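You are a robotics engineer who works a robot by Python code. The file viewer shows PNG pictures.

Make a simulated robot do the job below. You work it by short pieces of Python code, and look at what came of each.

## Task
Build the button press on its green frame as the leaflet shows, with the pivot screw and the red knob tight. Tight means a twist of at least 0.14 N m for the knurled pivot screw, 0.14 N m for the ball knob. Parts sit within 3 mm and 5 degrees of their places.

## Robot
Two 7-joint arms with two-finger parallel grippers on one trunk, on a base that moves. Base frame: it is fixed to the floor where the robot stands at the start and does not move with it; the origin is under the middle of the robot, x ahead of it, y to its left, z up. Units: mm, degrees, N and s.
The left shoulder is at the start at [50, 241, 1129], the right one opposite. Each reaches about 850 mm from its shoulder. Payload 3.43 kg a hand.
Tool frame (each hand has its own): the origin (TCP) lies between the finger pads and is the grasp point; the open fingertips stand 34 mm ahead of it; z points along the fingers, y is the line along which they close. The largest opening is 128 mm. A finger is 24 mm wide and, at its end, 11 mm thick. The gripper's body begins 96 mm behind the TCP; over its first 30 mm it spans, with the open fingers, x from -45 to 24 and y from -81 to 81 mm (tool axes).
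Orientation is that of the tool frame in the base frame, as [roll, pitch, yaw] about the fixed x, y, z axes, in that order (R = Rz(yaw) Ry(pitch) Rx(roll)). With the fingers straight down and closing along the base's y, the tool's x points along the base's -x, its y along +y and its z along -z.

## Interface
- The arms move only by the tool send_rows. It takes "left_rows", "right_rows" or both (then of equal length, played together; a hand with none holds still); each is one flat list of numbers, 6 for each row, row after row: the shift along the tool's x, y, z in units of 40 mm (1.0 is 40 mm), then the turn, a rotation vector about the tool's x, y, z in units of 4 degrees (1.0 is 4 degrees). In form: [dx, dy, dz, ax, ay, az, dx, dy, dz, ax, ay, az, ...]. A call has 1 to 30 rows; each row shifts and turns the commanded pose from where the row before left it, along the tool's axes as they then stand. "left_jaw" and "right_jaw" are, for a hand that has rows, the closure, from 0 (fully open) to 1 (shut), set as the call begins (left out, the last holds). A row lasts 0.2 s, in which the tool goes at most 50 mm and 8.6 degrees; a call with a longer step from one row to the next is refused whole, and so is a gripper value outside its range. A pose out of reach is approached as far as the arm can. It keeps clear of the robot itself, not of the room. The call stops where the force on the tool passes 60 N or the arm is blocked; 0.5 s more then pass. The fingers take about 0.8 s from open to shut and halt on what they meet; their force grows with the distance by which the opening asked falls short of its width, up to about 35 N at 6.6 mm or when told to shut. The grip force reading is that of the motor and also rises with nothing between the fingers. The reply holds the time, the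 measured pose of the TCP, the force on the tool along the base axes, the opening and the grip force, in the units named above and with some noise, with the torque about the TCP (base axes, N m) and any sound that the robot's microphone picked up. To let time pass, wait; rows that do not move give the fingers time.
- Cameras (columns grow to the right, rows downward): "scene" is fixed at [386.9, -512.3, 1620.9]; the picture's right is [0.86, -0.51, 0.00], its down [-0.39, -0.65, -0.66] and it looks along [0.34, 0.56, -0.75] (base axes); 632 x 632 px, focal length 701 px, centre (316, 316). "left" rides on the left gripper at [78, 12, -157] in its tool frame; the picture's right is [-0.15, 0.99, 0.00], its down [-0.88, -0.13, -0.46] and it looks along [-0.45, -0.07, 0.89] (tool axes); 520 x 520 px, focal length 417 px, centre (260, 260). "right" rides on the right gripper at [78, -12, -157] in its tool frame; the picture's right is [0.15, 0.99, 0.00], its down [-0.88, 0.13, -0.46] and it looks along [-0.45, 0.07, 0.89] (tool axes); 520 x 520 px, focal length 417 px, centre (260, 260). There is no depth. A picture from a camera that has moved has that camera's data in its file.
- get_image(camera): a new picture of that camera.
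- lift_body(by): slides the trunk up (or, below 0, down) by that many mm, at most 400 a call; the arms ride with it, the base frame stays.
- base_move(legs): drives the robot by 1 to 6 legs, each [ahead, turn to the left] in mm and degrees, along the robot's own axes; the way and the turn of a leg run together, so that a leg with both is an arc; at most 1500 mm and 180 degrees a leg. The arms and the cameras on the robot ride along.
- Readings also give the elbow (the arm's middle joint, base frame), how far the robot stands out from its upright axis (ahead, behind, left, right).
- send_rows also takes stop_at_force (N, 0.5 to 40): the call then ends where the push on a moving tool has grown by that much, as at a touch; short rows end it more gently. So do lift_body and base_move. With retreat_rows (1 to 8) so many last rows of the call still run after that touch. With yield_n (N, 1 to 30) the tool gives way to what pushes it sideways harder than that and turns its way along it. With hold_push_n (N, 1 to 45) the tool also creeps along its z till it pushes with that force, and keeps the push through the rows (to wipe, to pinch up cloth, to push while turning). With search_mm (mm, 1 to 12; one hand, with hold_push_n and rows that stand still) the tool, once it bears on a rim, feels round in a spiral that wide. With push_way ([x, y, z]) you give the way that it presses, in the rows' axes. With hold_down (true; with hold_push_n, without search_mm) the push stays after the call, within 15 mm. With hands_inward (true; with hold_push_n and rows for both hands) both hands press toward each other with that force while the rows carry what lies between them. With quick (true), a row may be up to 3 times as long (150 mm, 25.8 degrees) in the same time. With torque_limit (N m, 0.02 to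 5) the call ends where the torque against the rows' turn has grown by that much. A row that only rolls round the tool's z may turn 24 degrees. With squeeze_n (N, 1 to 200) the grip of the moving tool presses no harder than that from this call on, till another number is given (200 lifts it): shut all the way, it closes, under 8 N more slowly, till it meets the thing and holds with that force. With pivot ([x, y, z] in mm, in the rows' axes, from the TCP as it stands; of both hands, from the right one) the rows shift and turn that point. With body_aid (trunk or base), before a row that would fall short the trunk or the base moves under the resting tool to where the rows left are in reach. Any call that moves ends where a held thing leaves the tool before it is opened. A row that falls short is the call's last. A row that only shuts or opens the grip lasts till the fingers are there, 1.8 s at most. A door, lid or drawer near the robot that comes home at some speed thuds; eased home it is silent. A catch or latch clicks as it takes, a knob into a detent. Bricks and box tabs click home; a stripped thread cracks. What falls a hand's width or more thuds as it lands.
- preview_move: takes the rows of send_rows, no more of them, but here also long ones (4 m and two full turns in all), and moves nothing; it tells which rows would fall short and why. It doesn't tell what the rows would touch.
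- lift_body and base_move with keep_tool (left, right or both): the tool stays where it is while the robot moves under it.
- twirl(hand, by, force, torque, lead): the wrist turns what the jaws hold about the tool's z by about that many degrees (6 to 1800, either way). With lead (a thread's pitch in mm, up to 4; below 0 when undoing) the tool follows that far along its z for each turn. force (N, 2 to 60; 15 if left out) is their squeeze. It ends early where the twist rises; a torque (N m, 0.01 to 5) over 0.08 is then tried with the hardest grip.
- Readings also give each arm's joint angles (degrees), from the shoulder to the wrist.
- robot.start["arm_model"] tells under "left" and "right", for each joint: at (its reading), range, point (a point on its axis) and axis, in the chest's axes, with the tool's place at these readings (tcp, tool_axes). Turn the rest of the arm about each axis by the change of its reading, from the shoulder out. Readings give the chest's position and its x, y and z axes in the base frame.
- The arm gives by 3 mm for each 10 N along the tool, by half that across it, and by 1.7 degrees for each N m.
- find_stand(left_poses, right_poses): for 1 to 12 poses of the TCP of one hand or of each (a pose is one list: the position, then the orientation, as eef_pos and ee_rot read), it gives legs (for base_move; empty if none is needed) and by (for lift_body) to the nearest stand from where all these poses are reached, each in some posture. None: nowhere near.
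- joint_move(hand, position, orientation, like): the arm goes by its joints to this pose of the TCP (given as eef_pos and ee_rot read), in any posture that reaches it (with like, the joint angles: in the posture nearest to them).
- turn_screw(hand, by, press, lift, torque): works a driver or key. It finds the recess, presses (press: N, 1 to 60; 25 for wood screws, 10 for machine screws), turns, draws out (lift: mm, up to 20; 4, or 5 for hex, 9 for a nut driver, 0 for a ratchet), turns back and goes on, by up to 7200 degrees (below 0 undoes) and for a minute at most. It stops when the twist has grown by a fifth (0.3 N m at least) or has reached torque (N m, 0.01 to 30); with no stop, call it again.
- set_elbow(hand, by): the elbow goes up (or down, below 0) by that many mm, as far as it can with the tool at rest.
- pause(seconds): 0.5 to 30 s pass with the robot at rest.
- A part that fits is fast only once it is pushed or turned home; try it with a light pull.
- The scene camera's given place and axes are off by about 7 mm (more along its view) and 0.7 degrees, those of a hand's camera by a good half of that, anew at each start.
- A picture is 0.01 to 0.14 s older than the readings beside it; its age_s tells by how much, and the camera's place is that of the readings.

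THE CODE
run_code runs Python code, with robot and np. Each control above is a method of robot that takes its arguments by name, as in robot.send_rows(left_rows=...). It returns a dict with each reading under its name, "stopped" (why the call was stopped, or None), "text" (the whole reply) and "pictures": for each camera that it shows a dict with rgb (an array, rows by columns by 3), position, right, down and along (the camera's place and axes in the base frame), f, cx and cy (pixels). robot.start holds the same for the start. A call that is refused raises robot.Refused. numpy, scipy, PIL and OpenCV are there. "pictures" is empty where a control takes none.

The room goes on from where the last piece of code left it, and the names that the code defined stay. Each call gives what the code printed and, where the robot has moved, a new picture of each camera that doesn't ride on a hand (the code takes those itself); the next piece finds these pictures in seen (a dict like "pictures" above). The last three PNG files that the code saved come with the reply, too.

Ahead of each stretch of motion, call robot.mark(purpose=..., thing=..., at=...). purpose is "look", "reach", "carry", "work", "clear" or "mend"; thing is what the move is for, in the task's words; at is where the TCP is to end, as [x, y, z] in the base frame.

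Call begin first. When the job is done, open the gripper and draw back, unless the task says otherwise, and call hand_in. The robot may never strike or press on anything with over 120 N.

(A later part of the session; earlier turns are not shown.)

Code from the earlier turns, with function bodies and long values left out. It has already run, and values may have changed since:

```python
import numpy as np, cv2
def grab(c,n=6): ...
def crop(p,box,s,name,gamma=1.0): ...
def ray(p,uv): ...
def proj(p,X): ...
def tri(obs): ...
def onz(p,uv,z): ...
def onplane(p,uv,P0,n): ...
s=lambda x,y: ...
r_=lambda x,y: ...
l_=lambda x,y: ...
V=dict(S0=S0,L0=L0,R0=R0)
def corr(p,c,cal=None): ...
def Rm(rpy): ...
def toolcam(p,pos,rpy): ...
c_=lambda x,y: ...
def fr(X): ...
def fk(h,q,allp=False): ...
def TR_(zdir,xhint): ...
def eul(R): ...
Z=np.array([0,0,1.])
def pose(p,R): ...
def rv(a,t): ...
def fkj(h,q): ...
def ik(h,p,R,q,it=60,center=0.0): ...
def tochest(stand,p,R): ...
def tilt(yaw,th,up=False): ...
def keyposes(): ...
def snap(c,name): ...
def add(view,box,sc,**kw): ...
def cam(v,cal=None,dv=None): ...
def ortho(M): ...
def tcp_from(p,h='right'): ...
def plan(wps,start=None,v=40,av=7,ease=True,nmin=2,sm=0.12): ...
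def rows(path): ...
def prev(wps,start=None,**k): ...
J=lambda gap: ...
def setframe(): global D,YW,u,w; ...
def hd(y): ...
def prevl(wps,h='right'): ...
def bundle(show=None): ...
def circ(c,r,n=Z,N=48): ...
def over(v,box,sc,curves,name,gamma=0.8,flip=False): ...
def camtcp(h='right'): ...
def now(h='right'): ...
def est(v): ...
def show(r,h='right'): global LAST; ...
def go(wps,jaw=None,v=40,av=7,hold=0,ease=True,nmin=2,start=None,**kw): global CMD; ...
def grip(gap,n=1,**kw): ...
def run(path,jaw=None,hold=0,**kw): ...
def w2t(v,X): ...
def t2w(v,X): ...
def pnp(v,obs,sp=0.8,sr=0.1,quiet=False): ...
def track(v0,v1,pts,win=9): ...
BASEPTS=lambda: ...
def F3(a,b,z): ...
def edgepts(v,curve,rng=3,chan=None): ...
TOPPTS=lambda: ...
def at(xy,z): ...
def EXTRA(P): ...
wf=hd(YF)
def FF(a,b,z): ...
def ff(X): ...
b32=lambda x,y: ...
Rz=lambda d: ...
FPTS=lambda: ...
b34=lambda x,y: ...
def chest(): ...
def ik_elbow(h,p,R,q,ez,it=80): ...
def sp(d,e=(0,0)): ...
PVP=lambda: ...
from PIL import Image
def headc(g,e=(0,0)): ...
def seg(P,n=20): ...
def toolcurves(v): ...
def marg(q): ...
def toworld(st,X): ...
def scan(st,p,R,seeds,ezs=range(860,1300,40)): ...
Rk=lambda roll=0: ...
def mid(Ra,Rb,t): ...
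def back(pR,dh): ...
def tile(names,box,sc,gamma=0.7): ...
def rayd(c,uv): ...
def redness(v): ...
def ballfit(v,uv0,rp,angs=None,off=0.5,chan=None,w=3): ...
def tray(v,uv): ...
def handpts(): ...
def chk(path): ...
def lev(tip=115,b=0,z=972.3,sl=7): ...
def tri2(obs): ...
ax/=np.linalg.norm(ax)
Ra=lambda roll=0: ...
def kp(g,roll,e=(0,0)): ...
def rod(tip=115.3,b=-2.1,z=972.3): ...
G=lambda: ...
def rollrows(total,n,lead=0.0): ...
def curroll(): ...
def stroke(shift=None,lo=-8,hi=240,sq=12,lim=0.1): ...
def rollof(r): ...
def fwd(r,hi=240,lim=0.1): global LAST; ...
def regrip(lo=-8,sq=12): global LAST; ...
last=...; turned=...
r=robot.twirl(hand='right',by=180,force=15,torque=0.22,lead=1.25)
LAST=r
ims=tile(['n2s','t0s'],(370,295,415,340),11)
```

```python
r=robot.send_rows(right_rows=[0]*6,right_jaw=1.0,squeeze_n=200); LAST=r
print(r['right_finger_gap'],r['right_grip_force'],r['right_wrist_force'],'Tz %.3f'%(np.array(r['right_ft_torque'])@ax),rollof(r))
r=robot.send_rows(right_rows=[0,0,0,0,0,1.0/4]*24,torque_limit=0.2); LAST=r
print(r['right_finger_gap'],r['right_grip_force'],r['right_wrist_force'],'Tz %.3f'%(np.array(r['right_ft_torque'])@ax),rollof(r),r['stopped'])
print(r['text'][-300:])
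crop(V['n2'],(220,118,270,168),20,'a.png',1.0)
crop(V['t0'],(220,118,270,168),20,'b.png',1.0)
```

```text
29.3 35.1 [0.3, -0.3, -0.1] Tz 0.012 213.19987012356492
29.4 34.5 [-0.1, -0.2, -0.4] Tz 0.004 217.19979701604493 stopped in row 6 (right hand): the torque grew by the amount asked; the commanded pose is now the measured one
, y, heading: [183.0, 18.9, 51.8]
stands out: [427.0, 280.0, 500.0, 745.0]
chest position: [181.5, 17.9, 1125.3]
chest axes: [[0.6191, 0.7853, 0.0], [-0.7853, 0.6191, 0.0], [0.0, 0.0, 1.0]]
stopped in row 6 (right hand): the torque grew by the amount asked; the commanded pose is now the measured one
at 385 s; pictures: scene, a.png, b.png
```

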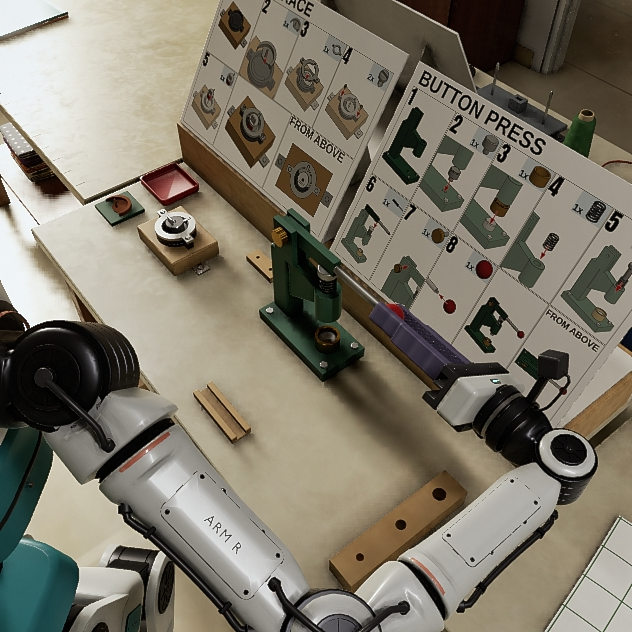

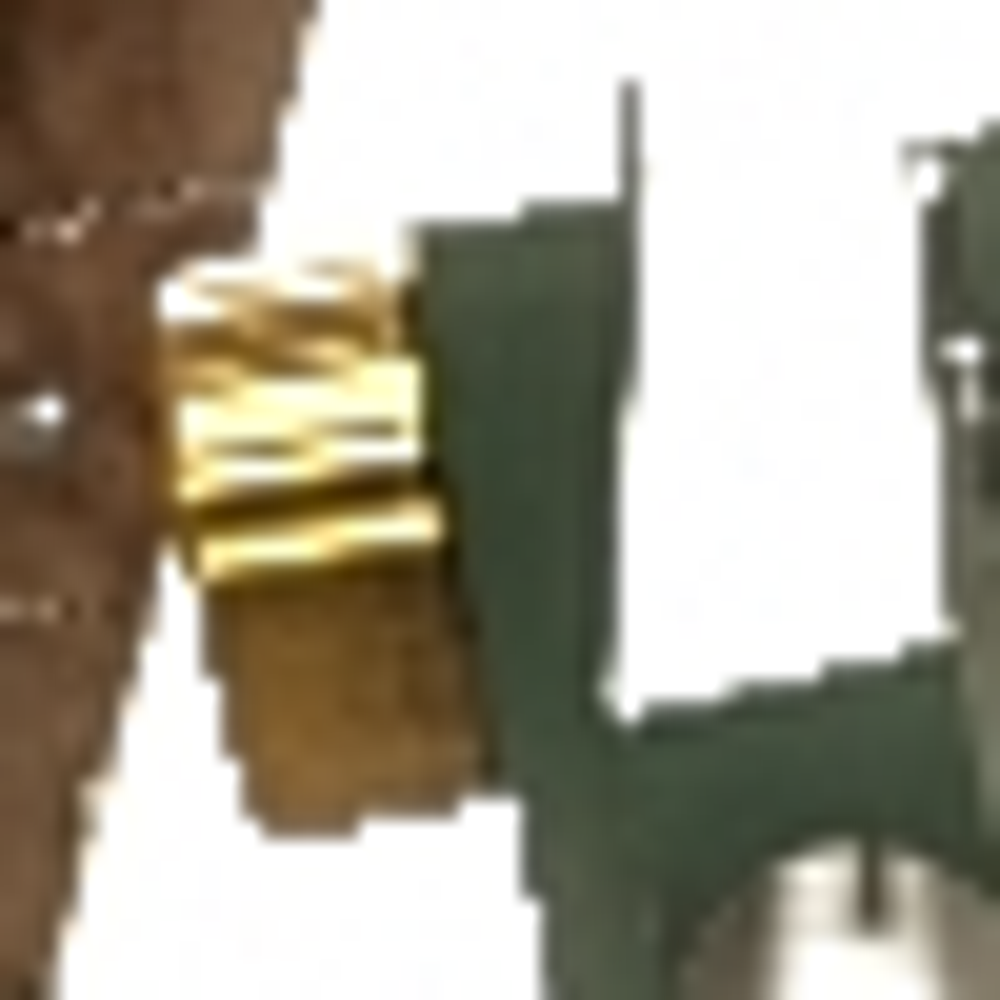

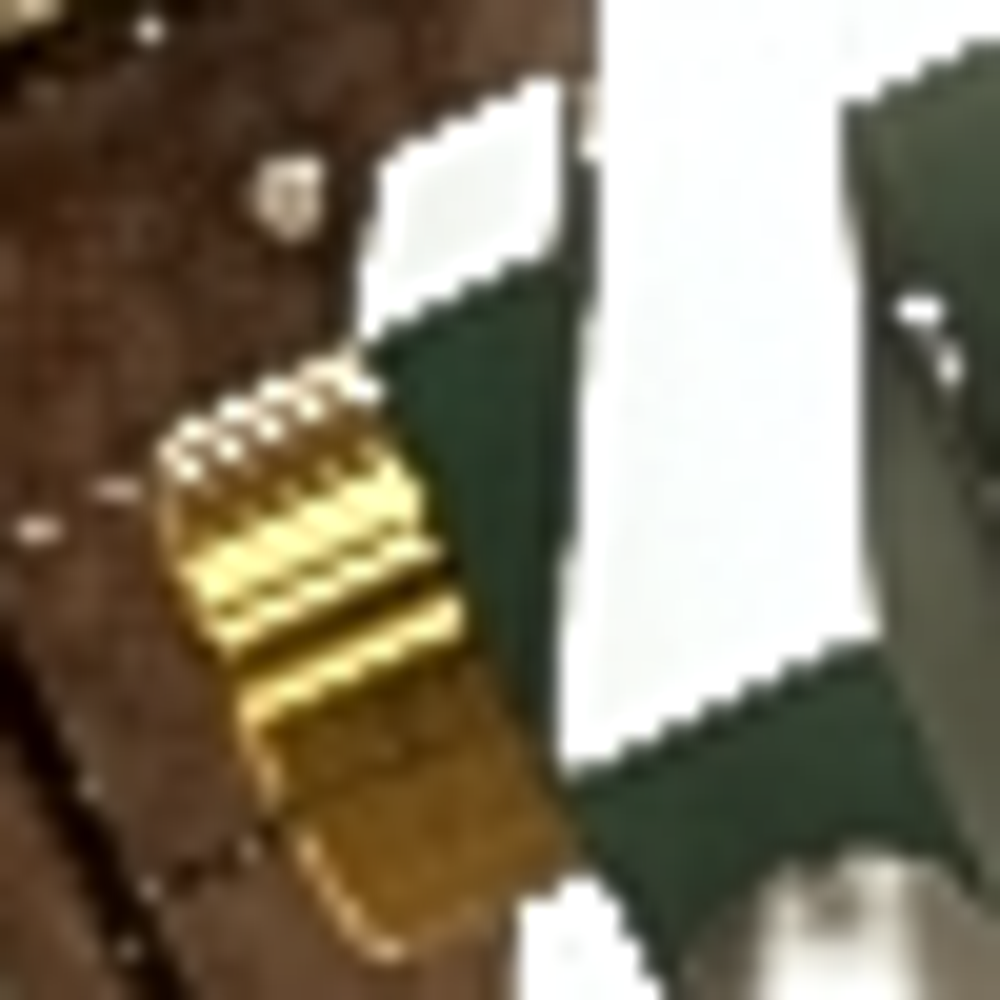

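```python
p,R=now()
tgt=p-ax*85+Z*35-wf*35
path=plan([(p-ax*35,R),(tgt,R)],v=22)
print(robot.preview_move(right_rows=rows(path))['text'])
robot.mark(purpose='clear',thing='red ball knob',at=[float(x) for x in tgt])
r=robot.send_rows(right_rows=[0]*6,right_jaw=0.0); LAST=r
r=run(path,hold=1)
snap('right','f0'); snap('scene','f0s'); snap('left','f0L')
Image.fromarray(V['f0']['rgb']).resize((1040,1040)).save('a.png')
crop(V['f0s'],(240,190,440,390),5,'b.png',0.8)
over('f0s',(370,296,410,336),22,rod()+[circ(FF(120.2,-2.2,972.3),15.7,rayd(cam('f0s'),(389.7,316.5))[0])],'c.png',gamma=0.7)
```

```text
every row is in reach
7 rows, aim [ 738.7 -188.3 1007.8] [-89.8 -52.8   6. ]
t 387.7 stop None | cam [ 739.3 -189.7 1007.6] [-90.2 -52.7   6.1] | read [ 738.  -189.5 1008.9] [-90.1 -52.7   6.2] 
  F [ 0.4 -0.1 -1. ] T [0.0, -0.01, -0.01] gap 128.1 grip 0.1 q [ 120.2  136.8 -105.5   76.3  157.7 -102.   127.9] elbow [ 465.2 -375.8 1012.7] chest [ 181.5   17.8 1125.3]
  > right joints allow a turn about the tool's z of: [50.0, -320.0]
at 388 s; pictures: scene, a.png, b.png, c.png
```

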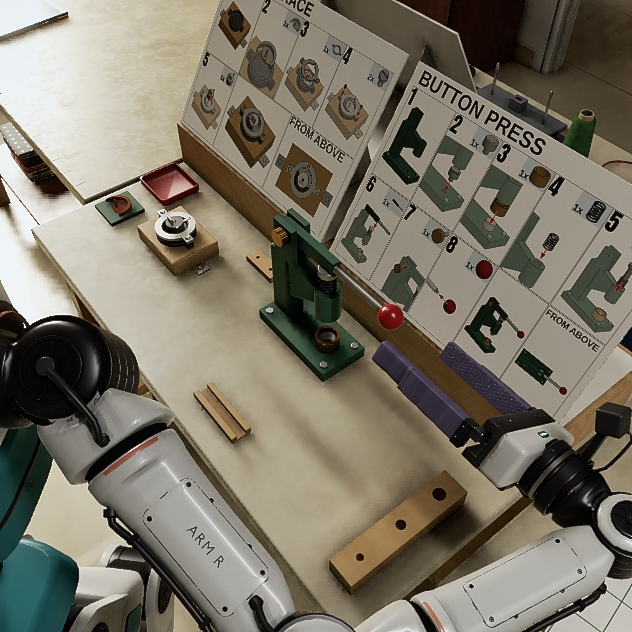

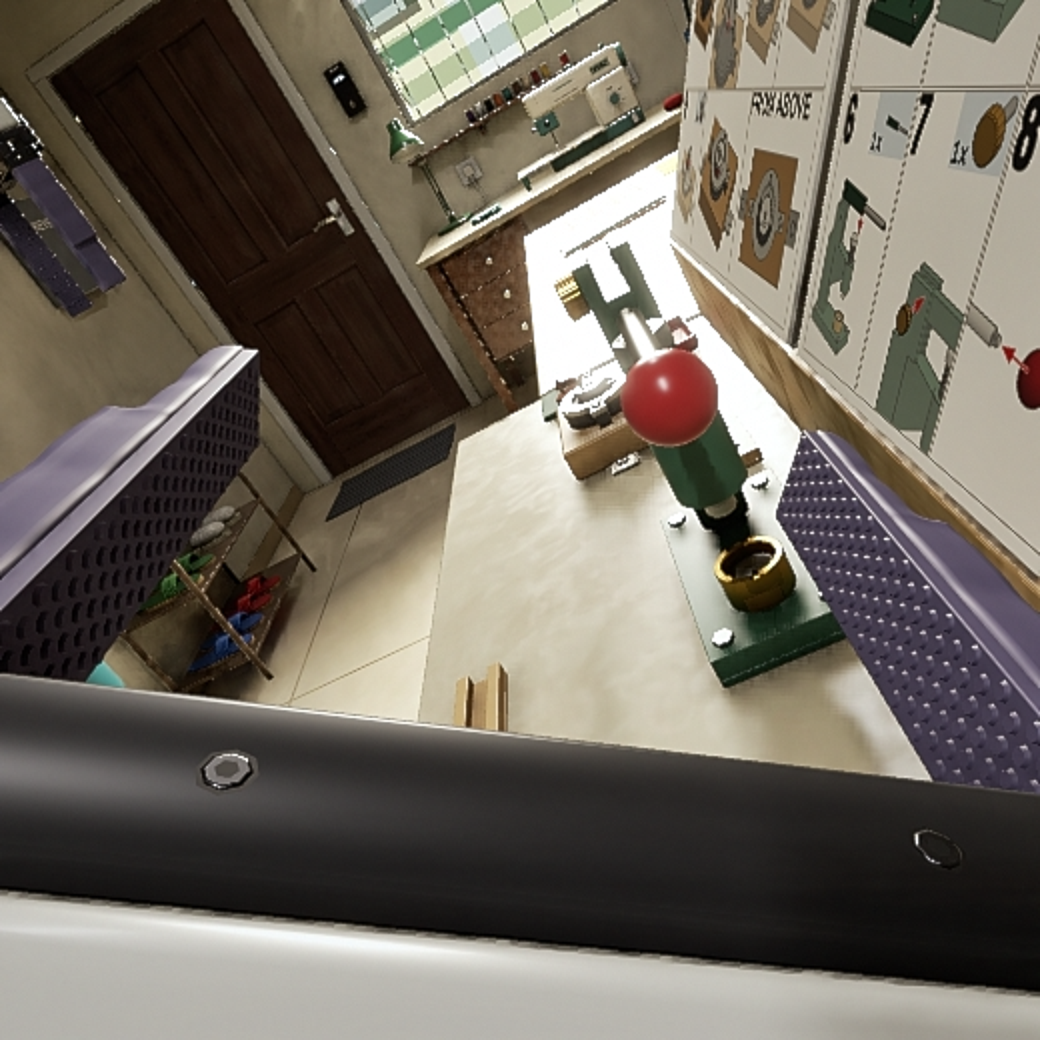

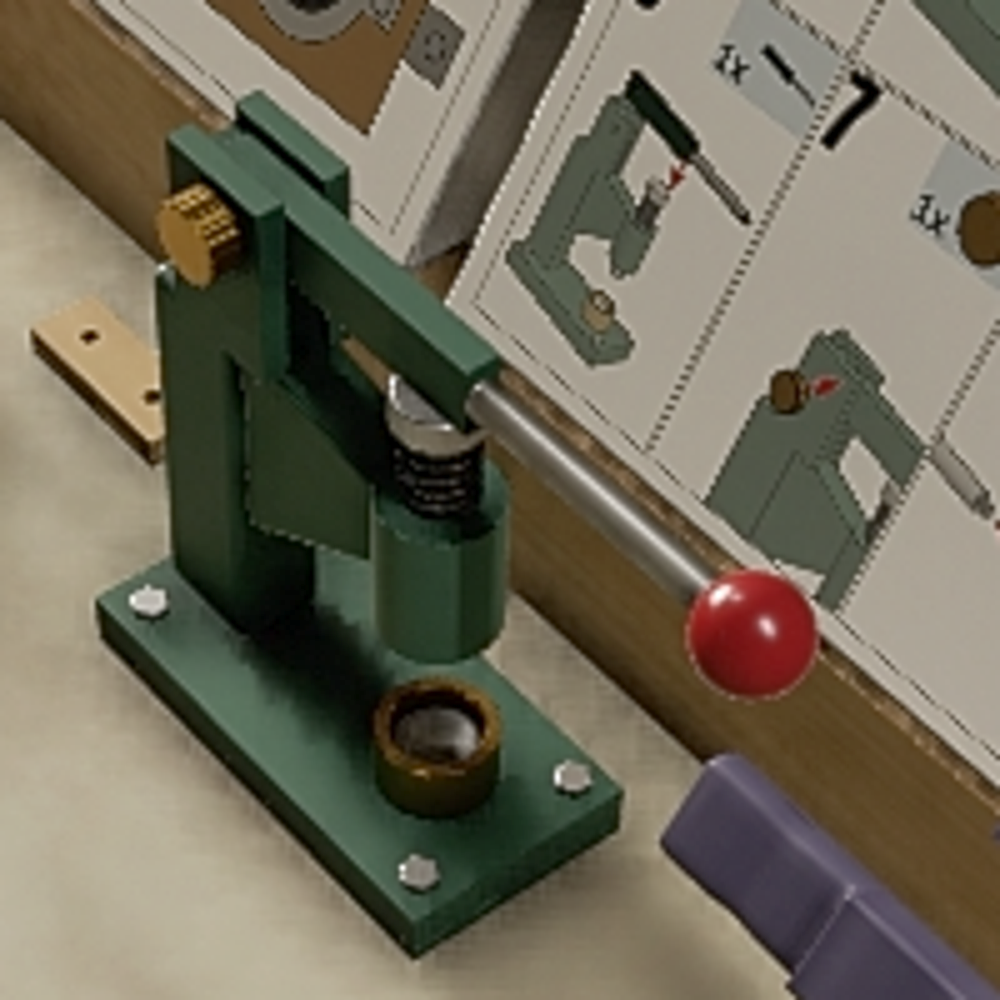

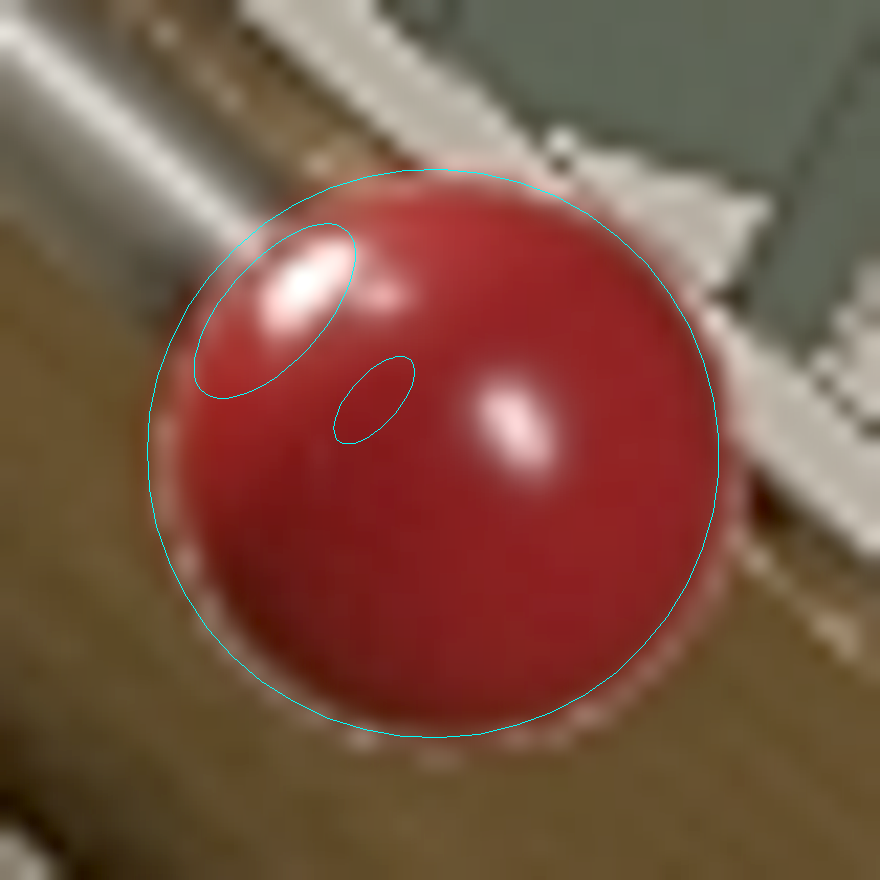

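```python
a=robot.start['pictures']['scene']['rgb']; b=V['f0s']['rgb']
Image.fromarray(np.hstack([a,b])).resize((1896,948)).save('a.png')
crop(V['k0s'],(330,50,632,440),3,'b.png',0.8)
ims=tile(['s0s','f0s'],(300,255,360,360),9)
Image.fromarray(np.hstack(ims)).save('c.png')
```

```text
at 388 s; pictures: a.png, b.png, c.png
```

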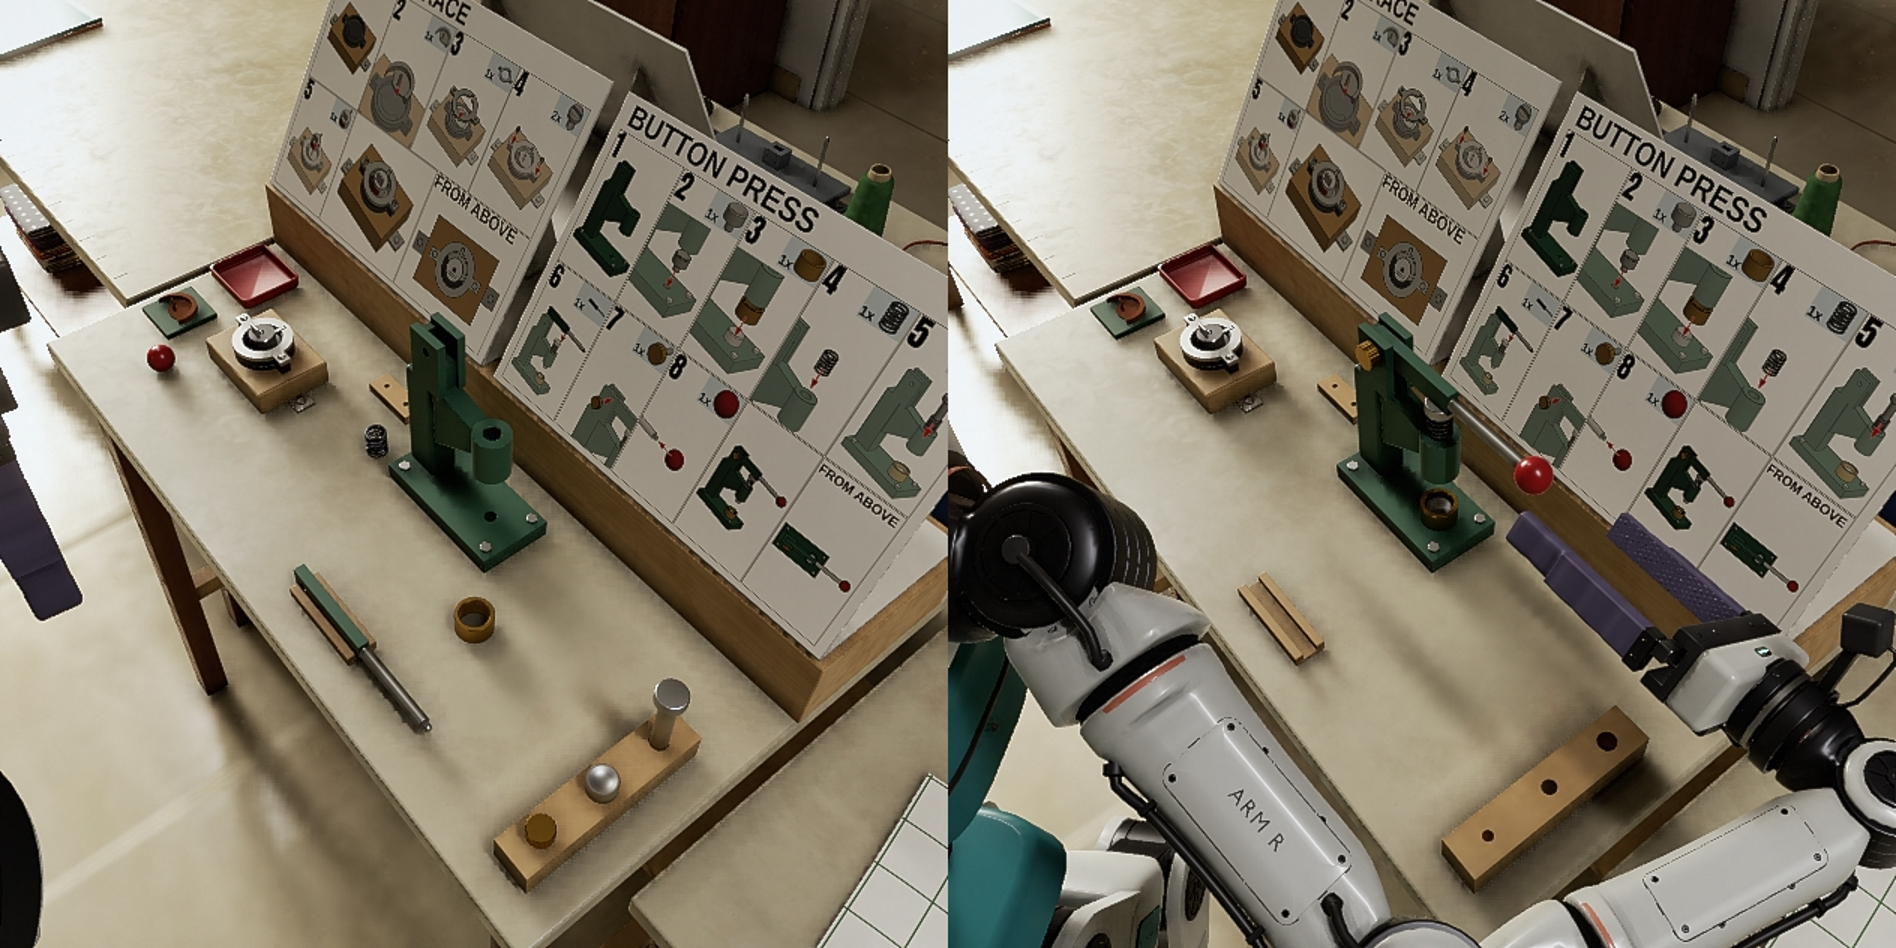

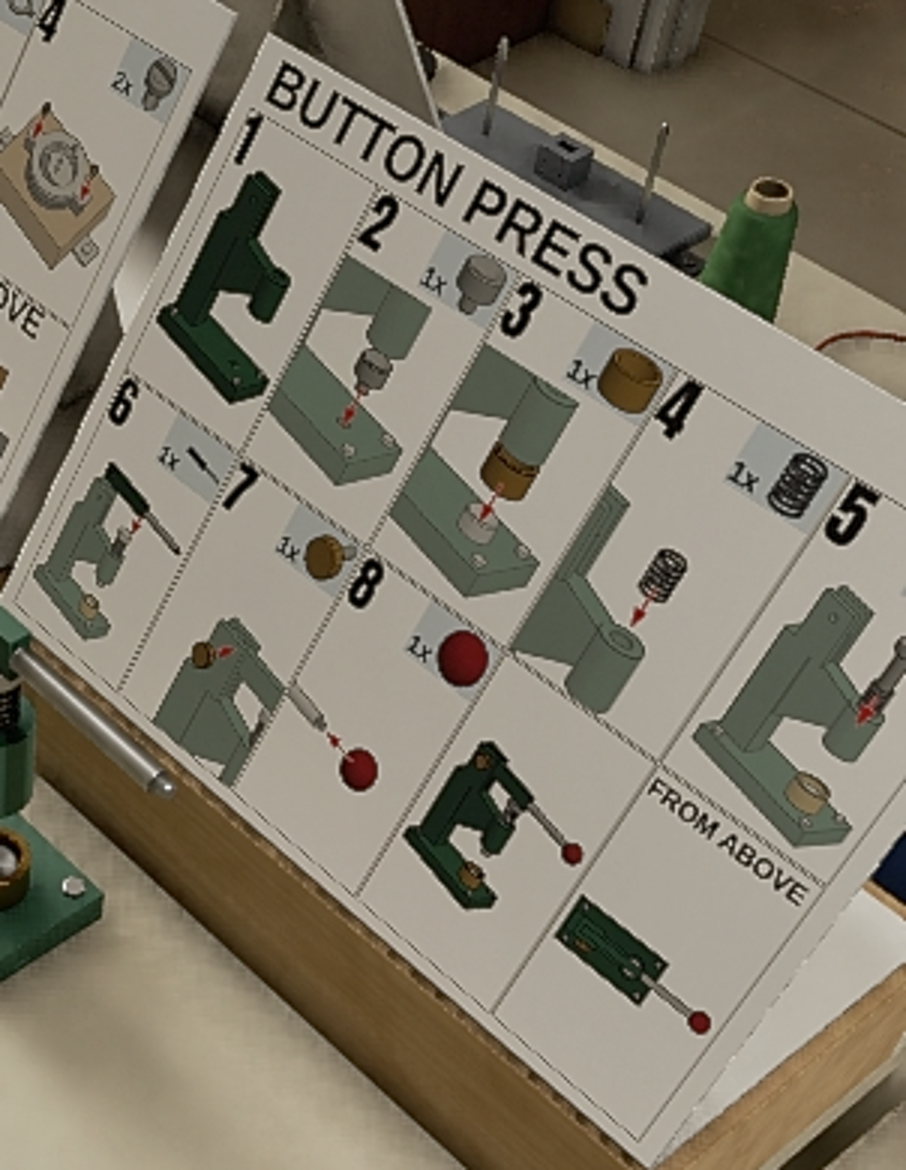

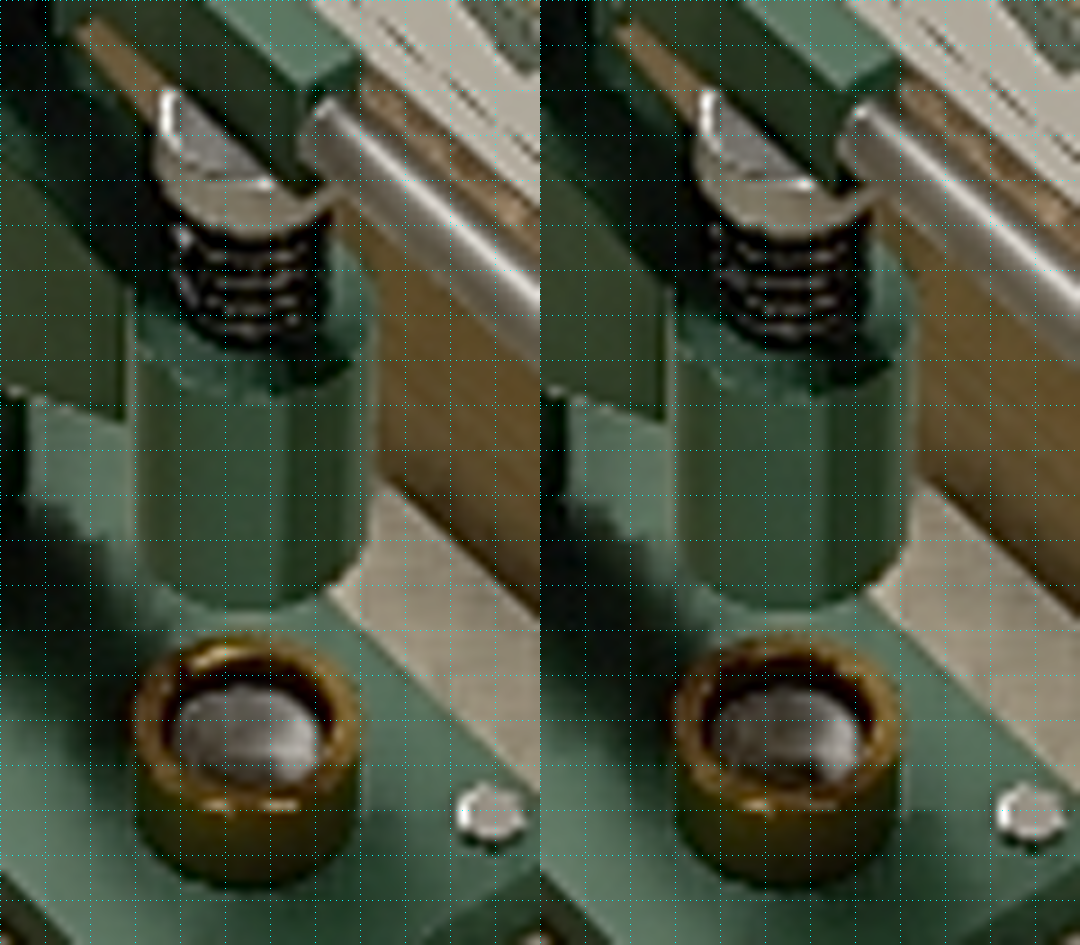

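Request:
hand_in()

```text
Handed in.
```

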